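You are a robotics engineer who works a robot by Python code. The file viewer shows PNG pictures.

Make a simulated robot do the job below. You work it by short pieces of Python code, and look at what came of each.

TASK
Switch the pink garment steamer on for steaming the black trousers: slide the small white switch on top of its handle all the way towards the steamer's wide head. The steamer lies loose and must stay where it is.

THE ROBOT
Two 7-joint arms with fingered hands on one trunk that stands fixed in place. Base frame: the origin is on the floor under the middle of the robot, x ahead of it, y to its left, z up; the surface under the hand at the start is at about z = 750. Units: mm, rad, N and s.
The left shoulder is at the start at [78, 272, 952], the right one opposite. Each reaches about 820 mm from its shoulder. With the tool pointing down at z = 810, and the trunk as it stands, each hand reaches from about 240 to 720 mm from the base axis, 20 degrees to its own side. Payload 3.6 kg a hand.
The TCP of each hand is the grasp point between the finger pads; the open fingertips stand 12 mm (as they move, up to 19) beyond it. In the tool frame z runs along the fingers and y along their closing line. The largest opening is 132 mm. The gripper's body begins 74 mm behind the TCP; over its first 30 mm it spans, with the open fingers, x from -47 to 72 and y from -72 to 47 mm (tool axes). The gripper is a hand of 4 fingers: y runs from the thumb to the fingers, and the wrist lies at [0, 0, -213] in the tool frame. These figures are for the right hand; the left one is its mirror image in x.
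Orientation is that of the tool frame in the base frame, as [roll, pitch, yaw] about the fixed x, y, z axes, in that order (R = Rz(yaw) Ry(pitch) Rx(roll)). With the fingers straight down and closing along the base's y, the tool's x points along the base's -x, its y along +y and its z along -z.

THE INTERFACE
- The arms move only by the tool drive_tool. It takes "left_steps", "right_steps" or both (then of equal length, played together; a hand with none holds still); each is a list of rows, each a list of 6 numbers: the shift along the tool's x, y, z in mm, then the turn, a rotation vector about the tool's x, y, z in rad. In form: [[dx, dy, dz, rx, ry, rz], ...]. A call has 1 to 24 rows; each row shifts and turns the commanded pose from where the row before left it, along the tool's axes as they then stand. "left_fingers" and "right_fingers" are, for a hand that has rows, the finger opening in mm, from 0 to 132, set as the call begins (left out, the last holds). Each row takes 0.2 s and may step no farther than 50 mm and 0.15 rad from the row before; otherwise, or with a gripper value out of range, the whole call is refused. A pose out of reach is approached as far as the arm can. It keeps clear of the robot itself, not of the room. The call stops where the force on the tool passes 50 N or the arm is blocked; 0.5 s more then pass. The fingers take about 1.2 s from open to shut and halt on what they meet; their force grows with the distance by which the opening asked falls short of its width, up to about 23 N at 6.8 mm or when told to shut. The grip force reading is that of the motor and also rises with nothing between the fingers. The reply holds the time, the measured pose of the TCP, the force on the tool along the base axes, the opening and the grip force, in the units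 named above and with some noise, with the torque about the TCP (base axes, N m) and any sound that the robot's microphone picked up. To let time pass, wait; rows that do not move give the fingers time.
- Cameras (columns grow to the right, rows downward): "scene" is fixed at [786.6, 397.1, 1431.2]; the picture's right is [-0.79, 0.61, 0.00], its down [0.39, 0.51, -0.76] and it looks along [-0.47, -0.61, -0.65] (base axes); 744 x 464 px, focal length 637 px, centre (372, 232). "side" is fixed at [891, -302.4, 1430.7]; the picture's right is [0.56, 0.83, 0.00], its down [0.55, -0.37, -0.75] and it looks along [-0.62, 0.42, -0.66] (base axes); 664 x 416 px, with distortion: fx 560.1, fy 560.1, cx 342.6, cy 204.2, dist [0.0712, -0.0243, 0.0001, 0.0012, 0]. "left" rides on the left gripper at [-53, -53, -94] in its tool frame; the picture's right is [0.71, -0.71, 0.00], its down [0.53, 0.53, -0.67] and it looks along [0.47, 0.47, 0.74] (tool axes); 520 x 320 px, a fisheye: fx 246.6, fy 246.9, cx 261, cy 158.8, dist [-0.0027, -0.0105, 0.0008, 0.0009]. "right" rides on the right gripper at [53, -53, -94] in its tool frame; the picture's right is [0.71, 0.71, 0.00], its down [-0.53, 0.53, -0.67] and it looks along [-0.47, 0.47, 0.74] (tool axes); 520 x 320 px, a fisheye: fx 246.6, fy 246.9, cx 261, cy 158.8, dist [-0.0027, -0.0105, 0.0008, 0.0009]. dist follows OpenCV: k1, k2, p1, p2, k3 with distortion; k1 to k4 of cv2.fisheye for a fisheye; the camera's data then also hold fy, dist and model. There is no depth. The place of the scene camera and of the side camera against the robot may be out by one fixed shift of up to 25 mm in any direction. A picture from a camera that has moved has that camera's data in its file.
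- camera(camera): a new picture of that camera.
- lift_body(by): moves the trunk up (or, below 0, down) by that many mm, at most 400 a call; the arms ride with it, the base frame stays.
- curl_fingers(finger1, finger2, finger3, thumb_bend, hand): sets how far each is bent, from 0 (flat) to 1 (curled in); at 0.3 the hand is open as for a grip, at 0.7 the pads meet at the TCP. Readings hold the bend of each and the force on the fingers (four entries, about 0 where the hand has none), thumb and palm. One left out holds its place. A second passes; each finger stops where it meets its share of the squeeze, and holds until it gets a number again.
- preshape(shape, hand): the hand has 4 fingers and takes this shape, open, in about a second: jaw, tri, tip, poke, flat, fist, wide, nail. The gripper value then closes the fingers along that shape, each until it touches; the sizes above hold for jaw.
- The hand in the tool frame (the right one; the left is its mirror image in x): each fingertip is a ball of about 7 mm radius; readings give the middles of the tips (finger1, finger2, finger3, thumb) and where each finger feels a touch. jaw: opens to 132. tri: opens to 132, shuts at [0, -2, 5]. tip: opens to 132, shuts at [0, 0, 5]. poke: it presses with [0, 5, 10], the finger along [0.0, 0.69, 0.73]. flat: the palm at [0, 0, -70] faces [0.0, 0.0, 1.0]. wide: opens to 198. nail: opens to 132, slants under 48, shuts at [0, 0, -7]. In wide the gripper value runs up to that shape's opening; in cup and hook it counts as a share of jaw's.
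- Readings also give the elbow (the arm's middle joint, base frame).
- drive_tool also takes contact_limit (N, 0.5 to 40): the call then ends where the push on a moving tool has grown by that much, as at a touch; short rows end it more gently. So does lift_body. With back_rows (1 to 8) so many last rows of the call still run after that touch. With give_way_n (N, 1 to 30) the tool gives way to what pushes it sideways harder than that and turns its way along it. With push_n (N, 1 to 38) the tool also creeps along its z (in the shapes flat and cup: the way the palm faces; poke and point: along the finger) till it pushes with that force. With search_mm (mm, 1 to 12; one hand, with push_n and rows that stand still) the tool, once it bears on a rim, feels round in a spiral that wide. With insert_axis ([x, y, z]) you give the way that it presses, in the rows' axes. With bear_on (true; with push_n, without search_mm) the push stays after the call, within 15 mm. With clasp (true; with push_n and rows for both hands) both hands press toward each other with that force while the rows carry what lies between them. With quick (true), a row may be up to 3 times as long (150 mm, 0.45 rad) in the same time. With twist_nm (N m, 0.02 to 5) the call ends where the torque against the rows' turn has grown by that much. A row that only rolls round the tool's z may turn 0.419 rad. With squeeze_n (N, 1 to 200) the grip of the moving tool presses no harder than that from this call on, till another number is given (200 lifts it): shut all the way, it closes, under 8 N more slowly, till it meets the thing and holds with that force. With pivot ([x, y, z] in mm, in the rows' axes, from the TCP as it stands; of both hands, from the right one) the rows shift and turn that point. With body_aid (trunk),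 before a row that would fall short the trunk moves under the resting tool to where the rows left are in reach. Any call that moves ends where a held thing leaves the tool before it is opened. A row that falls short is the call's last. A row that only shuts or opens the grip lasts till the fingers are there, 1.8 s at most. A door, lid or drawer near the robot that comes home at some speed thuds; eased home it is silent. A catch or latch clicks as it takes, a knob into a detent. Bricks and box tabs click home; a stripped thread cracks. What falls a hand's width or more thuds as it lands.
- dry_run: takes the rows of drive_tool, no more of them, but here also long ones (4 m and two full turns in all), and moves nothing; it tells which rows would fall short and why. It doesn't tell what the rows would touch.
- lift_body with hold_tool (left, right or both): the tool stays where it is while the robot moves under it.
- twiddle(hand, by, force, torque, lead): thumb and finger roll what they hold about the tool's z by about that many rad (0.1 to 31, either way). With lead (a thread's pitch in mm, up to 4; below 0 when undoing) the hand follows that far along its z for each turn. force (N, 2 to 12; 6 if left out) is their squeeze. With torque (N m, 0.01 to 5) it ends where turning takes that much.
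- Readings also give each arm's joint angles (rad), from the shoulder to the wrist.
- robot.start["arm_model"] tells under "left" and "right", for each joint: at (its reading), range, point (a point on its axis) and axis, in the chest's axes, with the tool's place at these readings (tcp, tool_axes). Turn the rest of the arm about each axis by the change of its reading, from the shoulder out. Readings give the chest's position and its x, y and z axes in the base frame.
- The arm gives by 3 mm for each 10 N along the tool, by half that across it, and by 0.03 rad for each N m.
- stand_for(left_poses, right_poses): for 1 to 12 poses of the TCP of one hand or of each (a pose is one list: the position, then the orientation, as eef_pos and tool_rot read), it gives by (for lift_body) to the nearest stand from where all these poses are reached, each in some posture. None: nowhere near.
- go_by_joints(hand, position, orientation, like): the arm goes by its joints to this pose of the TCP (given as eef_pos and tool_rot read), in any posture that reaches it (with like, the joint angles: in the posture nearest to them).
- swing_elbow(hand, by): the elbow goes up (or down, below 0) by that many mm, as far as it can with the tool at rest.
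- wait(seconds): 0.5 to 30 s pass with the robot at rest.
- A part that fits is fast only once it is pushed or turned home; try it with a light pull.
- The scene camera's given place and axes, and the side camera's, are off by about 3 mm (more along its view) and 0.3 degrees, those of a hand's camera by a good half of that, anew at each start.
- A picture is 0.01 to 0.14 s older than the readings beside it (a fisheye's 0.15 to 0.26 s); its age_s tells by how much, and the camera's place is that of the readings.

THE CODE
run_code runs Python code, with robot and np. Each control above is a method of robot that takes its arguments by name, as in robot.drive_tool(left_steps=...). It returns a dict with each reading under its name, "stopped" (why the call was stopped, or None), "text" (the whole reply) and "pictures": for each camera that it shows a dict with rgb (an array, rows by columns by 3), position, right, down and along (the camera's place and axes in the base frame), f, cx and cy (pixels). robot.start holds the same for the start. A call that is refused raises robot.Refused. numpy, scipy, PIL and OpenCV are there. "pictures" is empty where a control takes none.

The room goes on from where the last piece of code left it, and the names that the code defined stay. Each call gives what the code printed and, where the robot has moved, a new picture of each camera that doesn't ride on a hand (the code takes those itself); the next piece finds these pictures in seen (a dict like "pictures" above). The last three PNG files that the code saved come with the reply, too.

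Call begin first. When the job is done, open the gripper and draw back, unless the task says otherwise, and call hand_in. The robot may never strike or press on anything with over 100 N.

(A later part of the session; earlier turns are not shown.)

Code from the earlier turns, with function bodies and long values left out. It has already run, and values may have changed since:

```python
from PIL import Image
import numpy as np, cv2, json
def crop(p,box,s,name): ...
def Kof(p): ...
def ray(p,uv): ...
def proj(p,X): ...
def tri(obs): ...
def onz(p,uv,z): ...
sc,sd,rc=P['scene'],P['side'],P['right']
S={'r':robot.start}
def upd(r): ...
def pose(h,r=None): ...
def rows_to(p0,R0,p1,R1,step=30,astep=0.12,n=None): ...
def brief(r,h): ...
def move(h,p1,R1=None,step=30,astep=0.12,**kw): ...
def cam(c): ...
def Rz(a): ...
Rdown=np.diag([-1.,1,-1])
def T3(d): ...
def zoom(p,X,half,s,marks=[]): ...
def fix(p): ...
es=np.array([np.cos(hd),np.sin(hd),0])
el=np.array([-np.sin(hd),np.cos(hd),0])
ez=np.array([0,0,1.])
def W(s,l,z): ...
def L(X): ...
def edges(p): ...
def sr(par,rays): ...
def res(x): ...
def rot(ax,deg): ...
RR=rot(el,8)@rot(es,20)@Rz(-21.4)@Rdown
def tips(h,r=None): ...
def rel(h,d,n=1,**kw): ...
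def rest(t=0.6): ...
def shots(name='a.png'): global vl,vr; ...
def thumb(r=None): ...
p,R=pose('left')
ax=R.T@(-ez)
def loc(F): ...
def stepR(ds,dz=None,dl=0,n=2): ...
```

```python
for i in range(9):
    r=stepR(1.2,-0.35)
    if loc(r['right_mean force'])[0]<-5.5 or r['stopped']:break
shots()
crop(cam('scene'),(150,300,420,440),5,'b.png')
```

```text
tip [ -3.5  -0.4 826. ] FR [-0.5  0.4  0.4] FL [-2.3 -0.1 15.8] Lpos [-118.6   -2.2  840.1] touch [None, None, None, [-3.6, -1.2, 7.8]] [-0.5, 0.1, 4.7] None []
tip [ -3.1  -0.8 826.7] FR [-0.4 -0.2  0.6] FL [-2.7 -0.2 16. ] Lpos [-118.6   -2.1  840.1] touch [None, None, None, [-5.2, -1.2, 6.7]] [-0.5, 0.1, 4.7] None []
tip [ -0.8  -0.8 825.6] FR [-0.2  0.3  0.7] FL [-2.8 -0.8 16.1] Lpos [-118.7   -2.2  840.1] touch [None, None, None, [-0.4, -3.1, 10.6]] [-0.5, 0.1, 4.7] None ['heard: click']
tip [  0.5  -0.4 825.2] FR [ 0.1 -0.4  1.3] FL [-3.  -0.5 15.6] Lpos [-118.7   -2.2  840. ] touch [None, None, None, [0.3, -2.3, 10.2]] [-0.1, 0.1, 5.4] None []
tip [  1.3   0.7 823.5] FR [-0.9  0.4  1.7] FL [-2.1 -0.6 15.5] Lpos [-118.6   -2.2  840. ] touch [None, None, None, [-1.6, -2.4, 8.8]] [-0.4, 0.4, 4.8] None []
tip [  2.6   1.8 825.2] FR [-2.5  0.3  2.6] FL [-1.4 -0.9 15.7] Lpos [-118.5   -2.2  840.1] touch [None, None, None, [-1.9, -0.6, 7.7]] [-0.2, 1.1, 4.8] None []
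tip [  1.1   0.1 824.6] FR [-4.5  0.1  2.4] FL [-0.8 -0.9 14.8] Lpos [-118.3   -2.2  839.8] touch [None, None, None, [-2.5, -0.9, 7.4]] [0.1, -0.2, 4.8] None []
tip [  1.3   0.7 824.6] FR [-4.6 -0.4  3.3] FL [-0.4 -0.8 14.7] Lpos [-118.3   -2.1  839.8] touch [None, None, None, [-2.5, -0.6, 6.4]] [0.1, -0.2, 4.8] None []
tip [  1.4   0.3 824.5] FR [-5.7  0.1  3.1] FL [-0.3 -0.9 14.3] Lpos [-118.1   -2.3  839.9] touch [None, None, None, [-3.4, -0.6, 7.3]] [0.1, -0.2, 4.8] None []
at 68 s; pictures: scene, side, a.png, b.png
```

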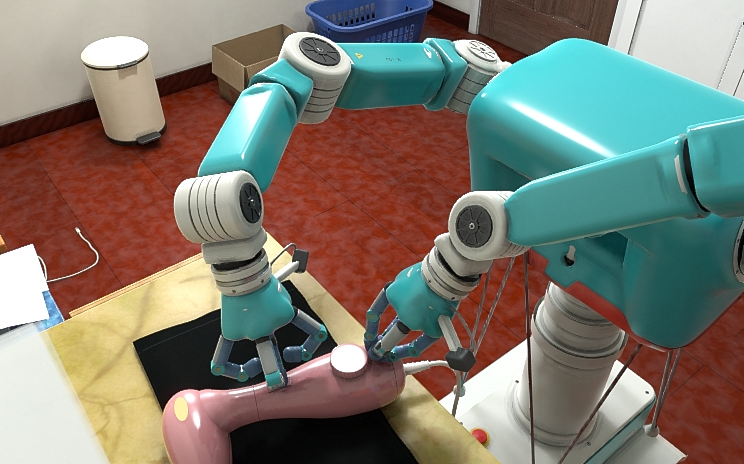

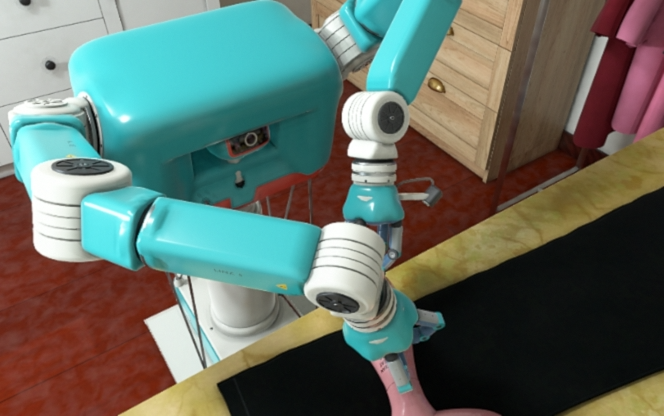

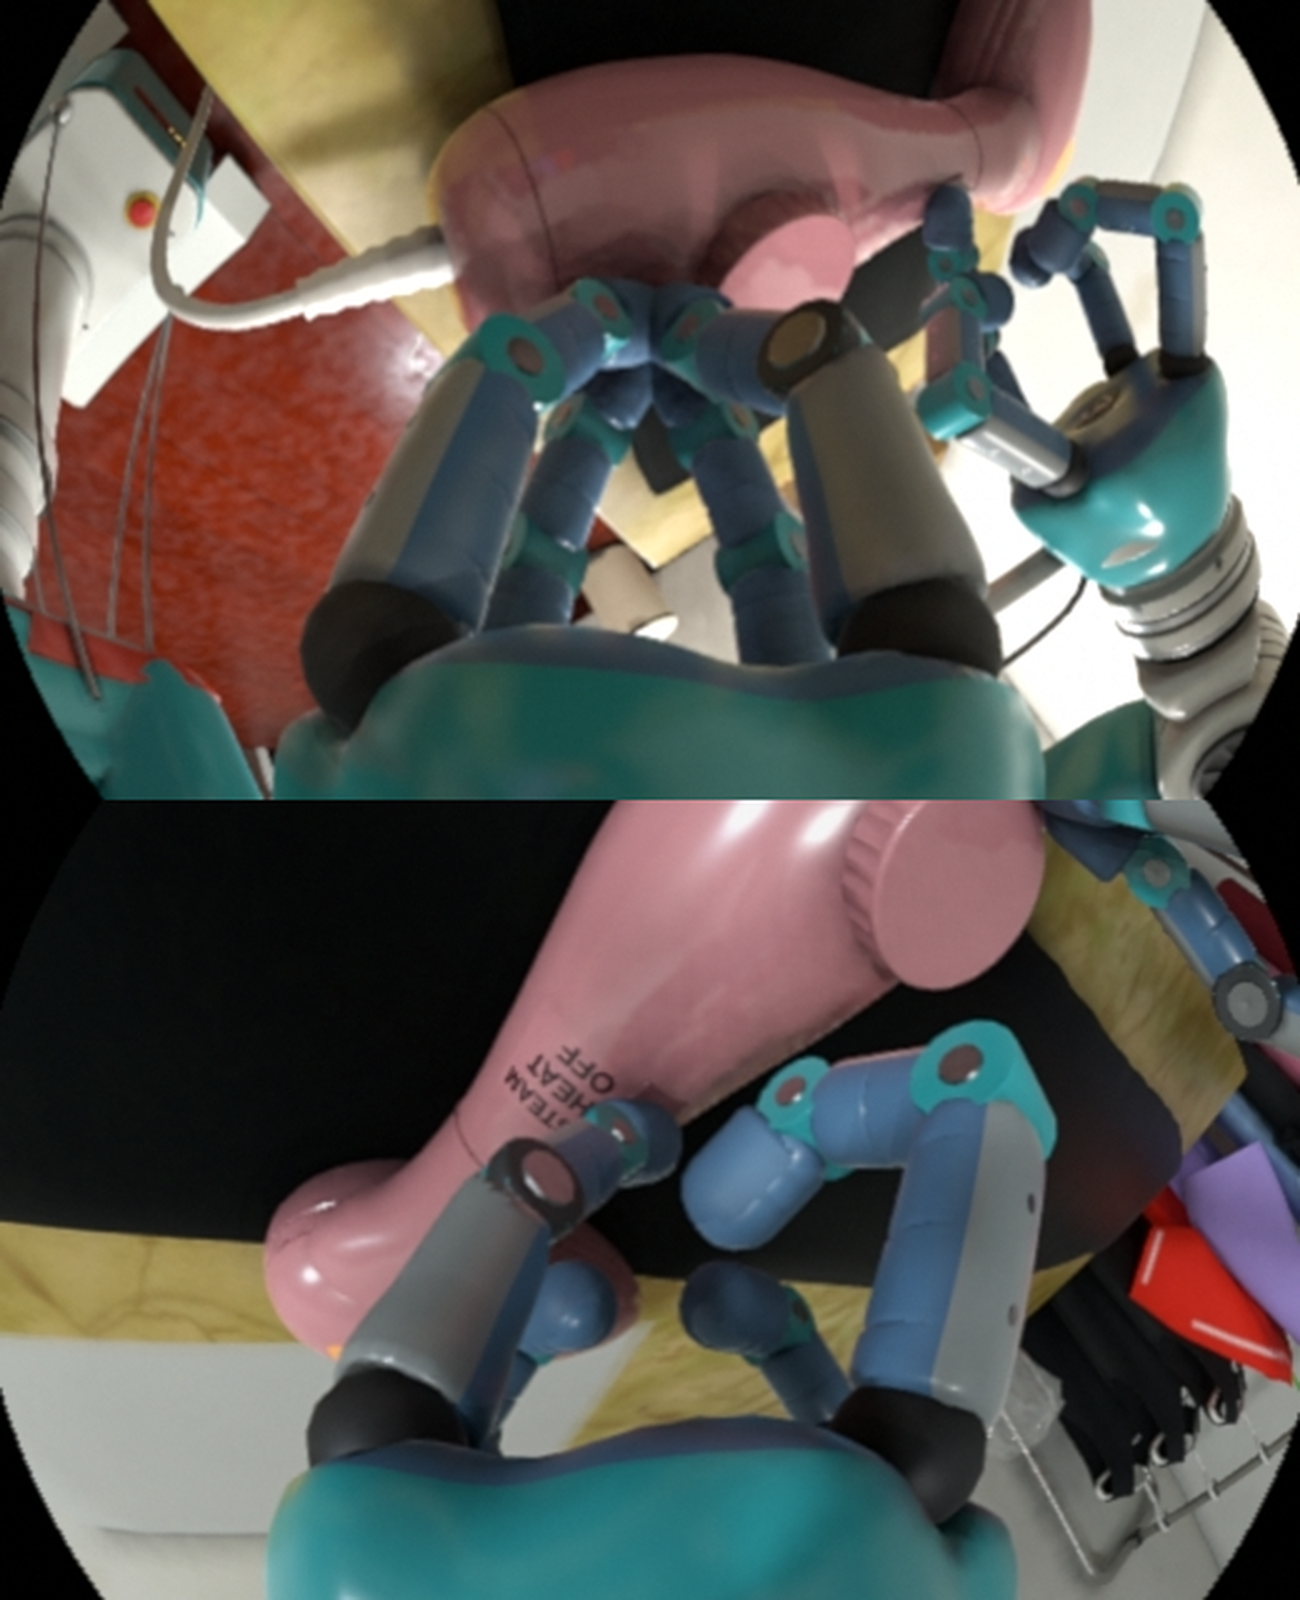

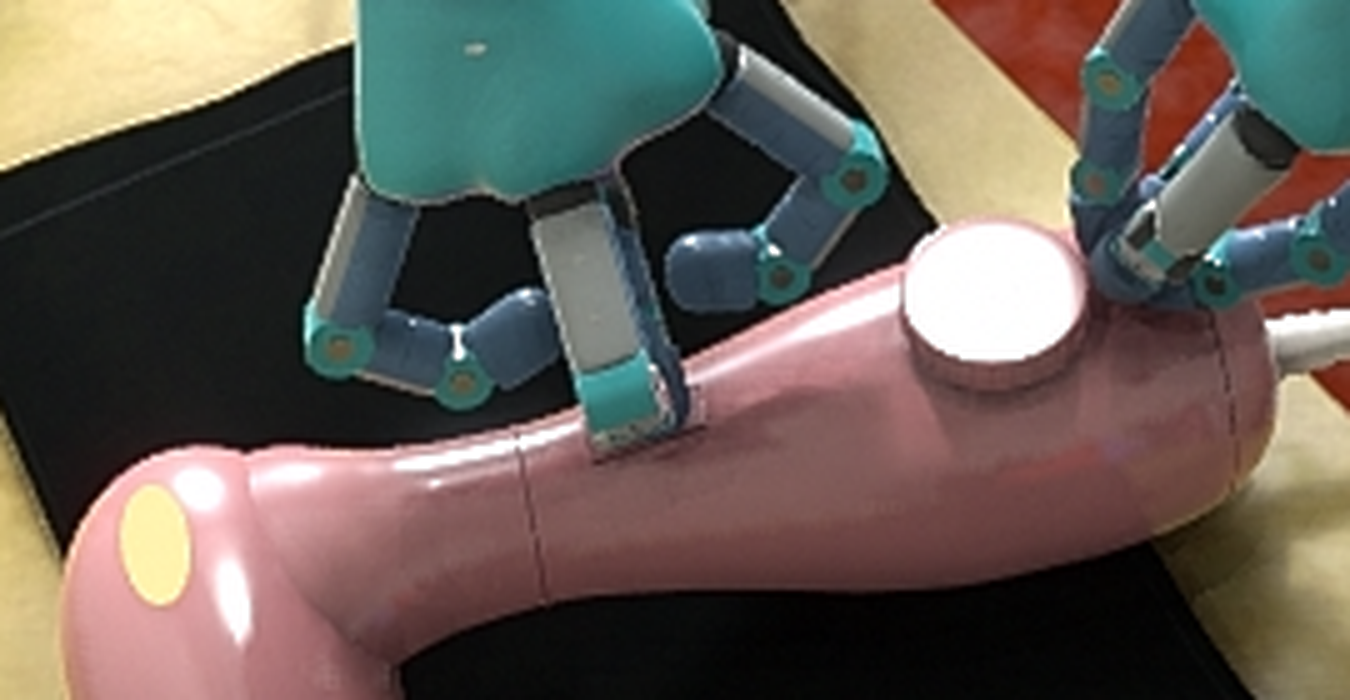

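```python
stepR(-4,3,n=3)
rel('right',ez*30-es*2,4)
move('right',W(0,-70,900),RR,step=15)
rest()
shots()
crop(cam('scene'),(150,320,470,464),4,'b.png')
```

```text
tip [  1.9   0.3 825.6] FR [-1.6  0.3  0.4] FL [-2.2 -0.5 15.3] Lpos [-118.5   -2.3  839.8] touch [None, None, None, [-4.6, 0.5, 7.0]] [-0.1, -0.1, 6.1] None []
right t 71.0 pos [607.8, -21.7, 859.5] rot [2.789, -0.139, 2.768] F [0.1, -0.4, -0.7] T [0.0, 0.0, -0.02] open 0.0 ff [0.1, 0.0, 0.0, 0.0, 0.0, 0.1] stopped None
right t 72.5 pos [581.5, -86.5, 901.7] rot [2.797, -0.138, 2.767] F [-0.6, -0.3, -1.3] T [-0.01, -0.01, 0.01] open 0.0 ff [0.0, 0.0, 0.0, 0.0, 0.1, 0.0] stopped None
mean F L [-2.97, 0.11, 15.4] R [0.15, -0.1, -0.01] ffL [0.1, 0.0, 0.1, 0.1, 0.0, 0.0] ffR [0.1, 0.0, 0.1, 0.0, 0.0, 0.0]
at 73 s; pictures: scene, side, a.png, b.png
```

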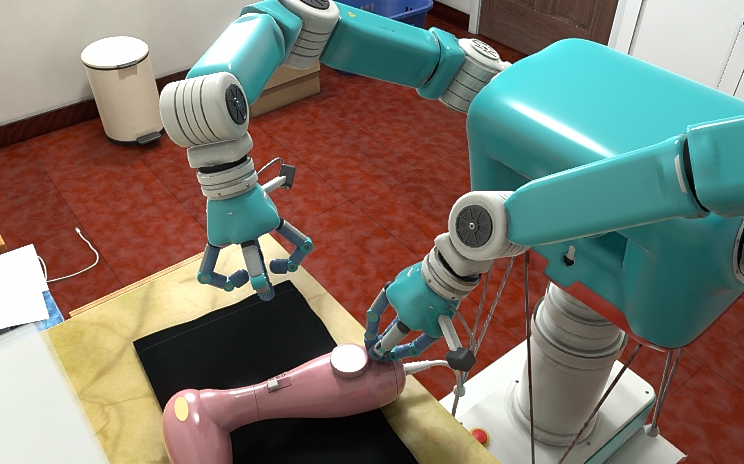

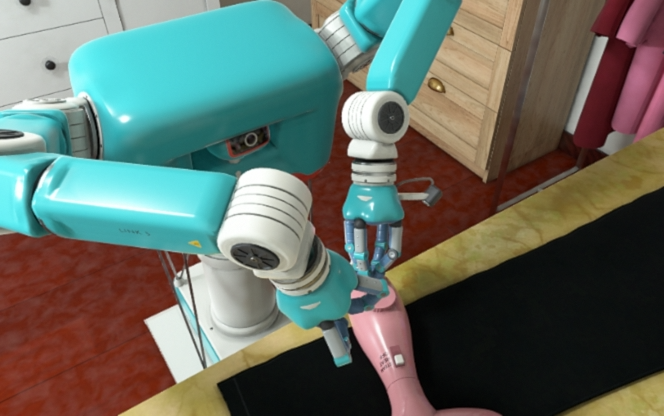

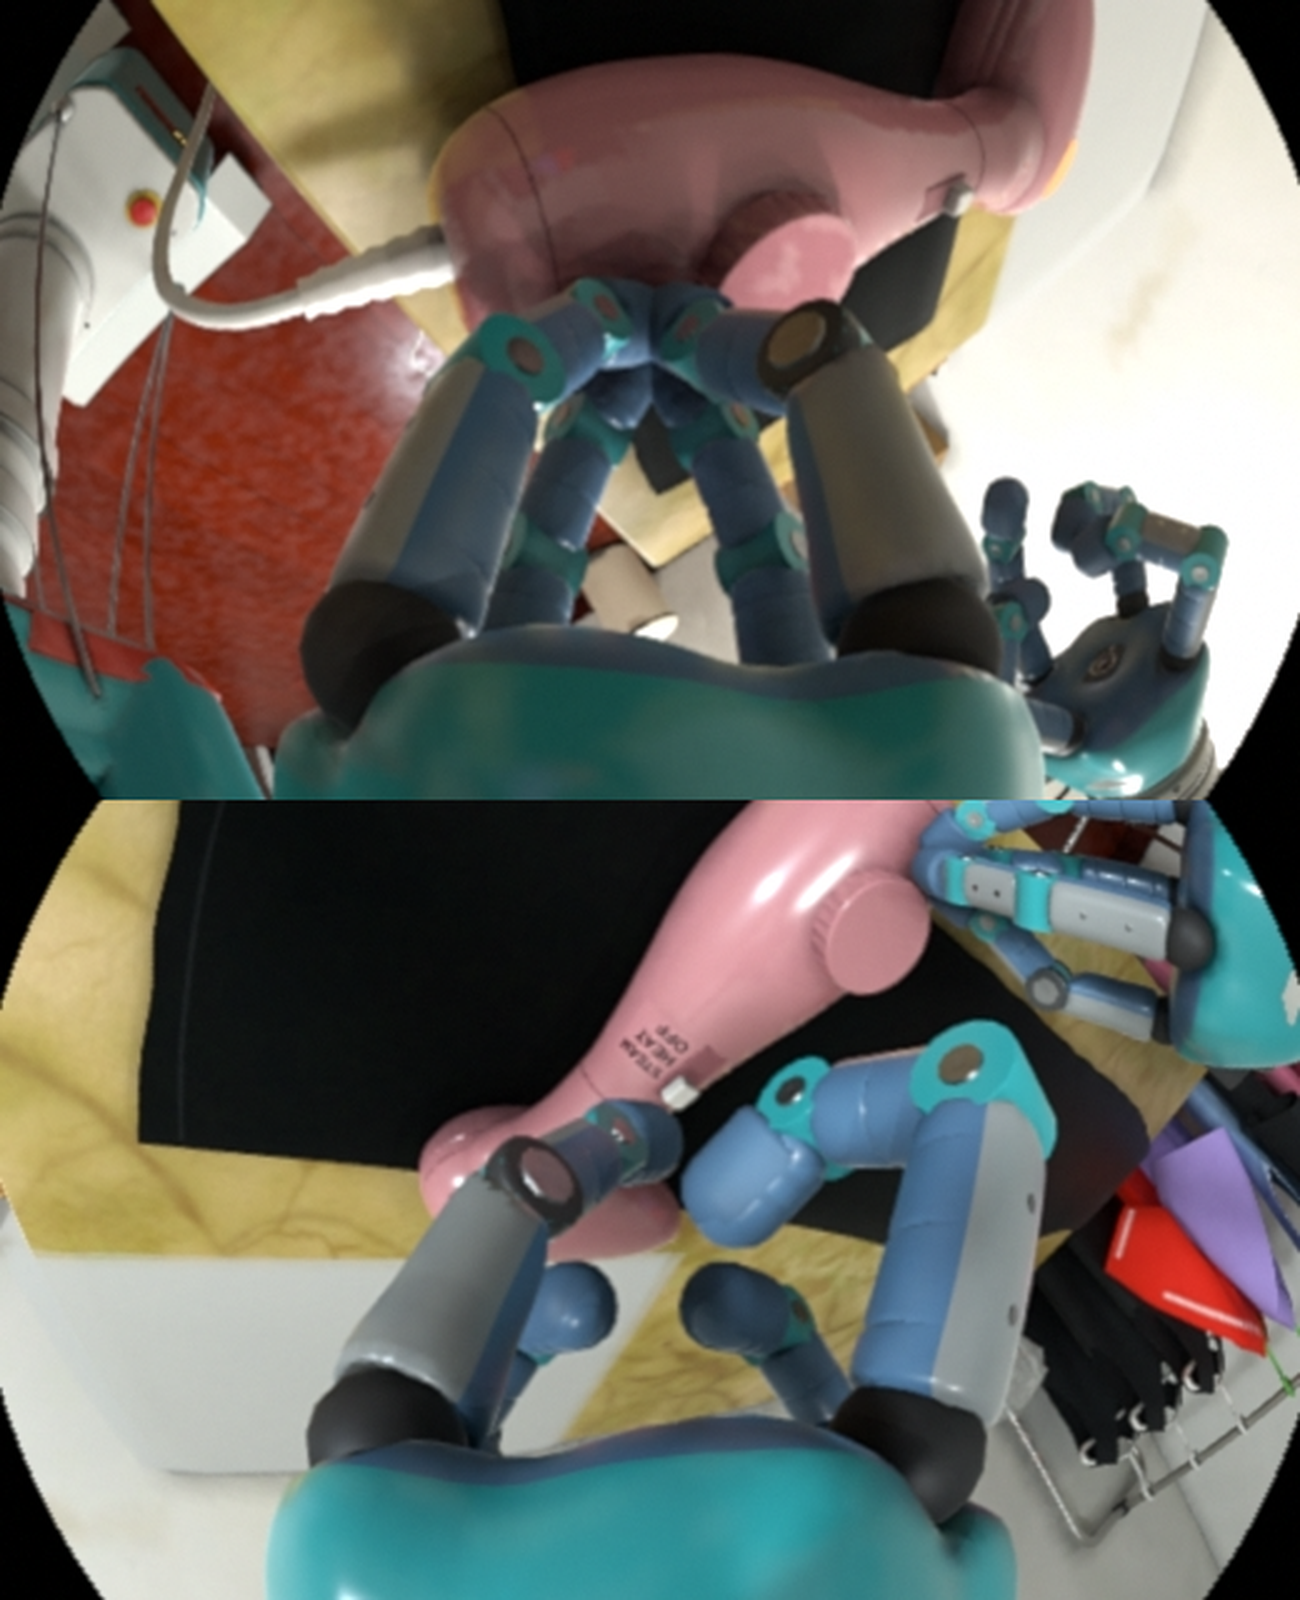

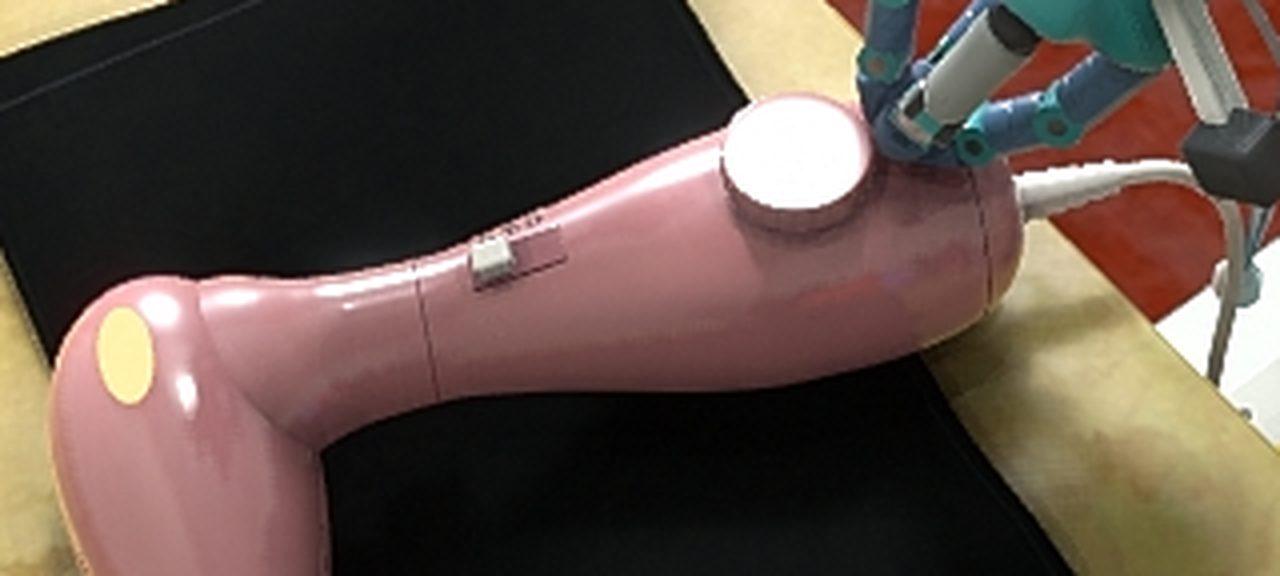

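```python
rel('left',ez*14,7)
rel('left',ez*70-es*10,5)
move('left',(470,200,1020),step=25)
move('right',(520,-200,1000),Rdown,step=25)
upd(robot.preshape(shape='jaw',hand='right'))
r=upd(robot.drive_tool(left_steps=[[0]*6]*6,right_steps=[[0]*6]*6,left_fingers=132,right_fingers=132))
r=rest(3);brief(r,'left');brief(r,'right')
s1,s2=cam('scene'),cam('side')
a=np.vstack([sc['rgb'][320:464,150:470],s1['rgb'][320:464,150:470]])
Image.fromarray(a).resize((1280,1152),Image.LANCZOS).save('a.png')
b=np.hstack([sd['rgb'][246:416,320:470],s2['rgb'][246:416,320:470]])
Image.fromarray(b).resize((1500,850),Image.LANCZOS).save('b.png')
```

```text
left t 74.8 pos [497.8, 21.6, 846.1] rot [-2.858, -0.465, -1.189] F [0.1, -0.3, 0.4] T [0.0, -0.04, -0.01] open 0.2 ff [0.1, 0.0, 0.0, 0.0, 0.0, 0.0] stopped None
left t 76.3 pos [488.6, 23.8, 917.9] rot [-2.858, -0.466, -1.189] F [-0.4, 0.1, 0.2] T [-0.01, -0.04, -0.01] open 0.2 ff [0.0, 0.0, 0.0, 0.1, 0.0, 0.0] stopped None
left t 78.5 pos [471.3, 200.8, 1017.7] rot [-2.861, -0.464, -1.192] F [0.3, 0.3, -0.6] T [0.0, -0.03, 0.03] open 0.2 ff [0.0, 0.0, 0.1, 0.0, 0.0, 0.0] stopped None
right t 80.9 pos [518.4, -197.2, 999.4] rot [3.141, -0.005, -3.141] F [0.1, -0.1, 0.4] T [0.0, 0.02, 0.01] open 0.0 ff [0.0, 0.0, 0.1, 0.1, 0.0, 0.0] stopped None
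mean F L [0.03, -0.04, 0.04] R [0.08, -0.05, -0.26] ffL [0.0, 0.1, 0.1, 0.0, 0.0, 0.0] ffR [0.0, 0.0, 0.0, 0.0, 0.0, 0.0]
left t 87.0 pos [470.9, 201.7, 1017.2] rot [-2.857, -0.467, -1.19] F [0.1, -0.1, -0.4] T [-0.01, 0.01, -0.03] open 130.5 ff [0.0, 0.1, 0.1, 0.0, 0.0, 0.0] stopped None
right t 87.0 pos [518.5, -197.3, 999.3] rot [3.141, -0.005, -3.141] F [0.8, -0.3, -0.4] T [-0.03, -0.02, -0.04] open 131.6 ff [0.0, 0.0, 0.0, 0.0, 0.0, 0.0] stopped None
at 87 s; pictures: scene, side, a.png, b.png
```

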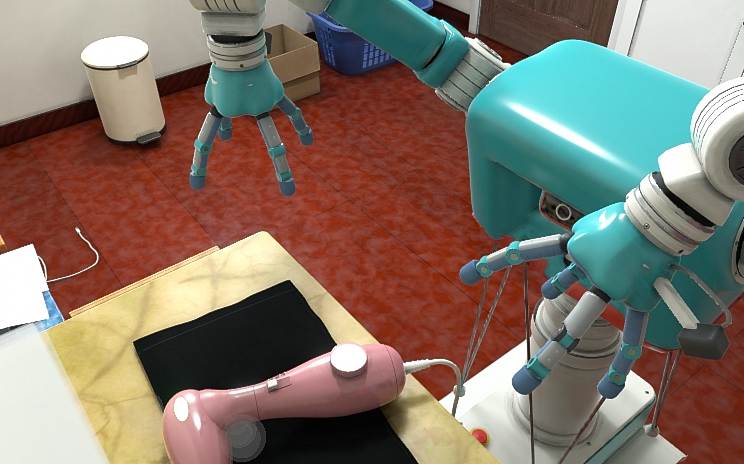

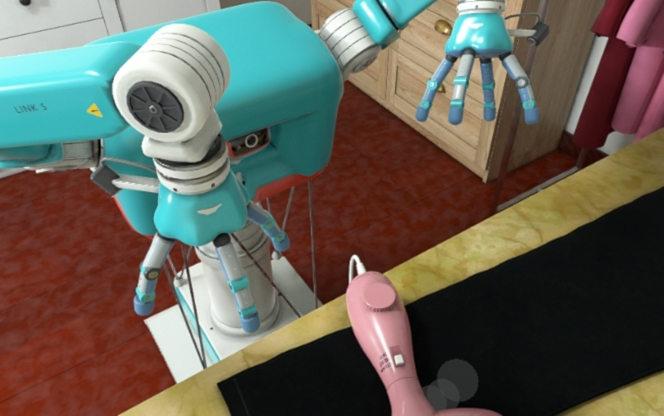

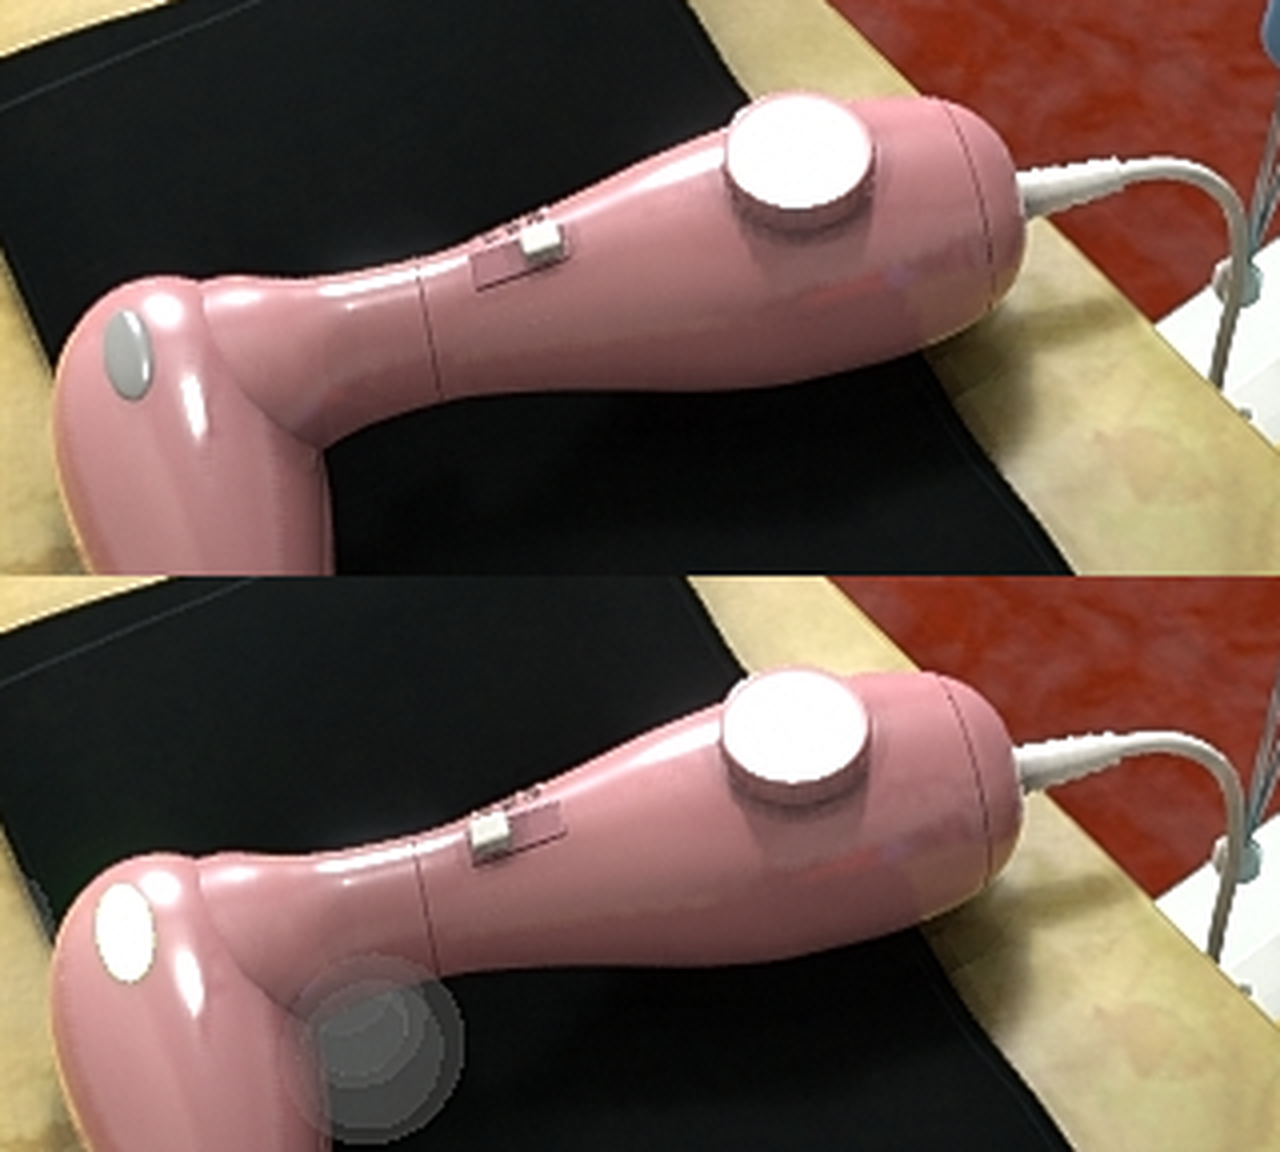

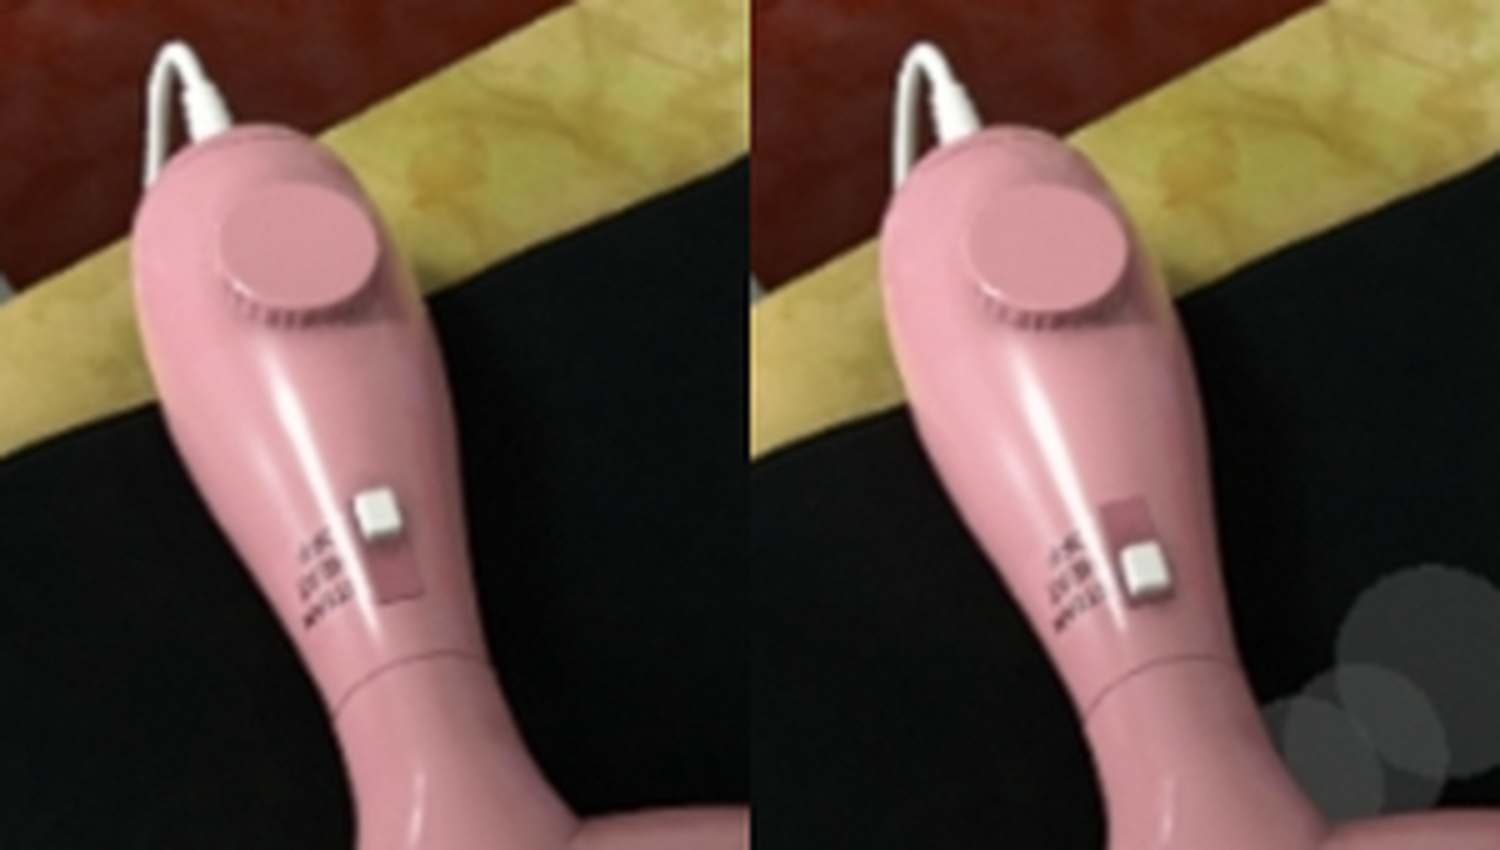

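Request:
hand_in()

```text
Handed in.
```

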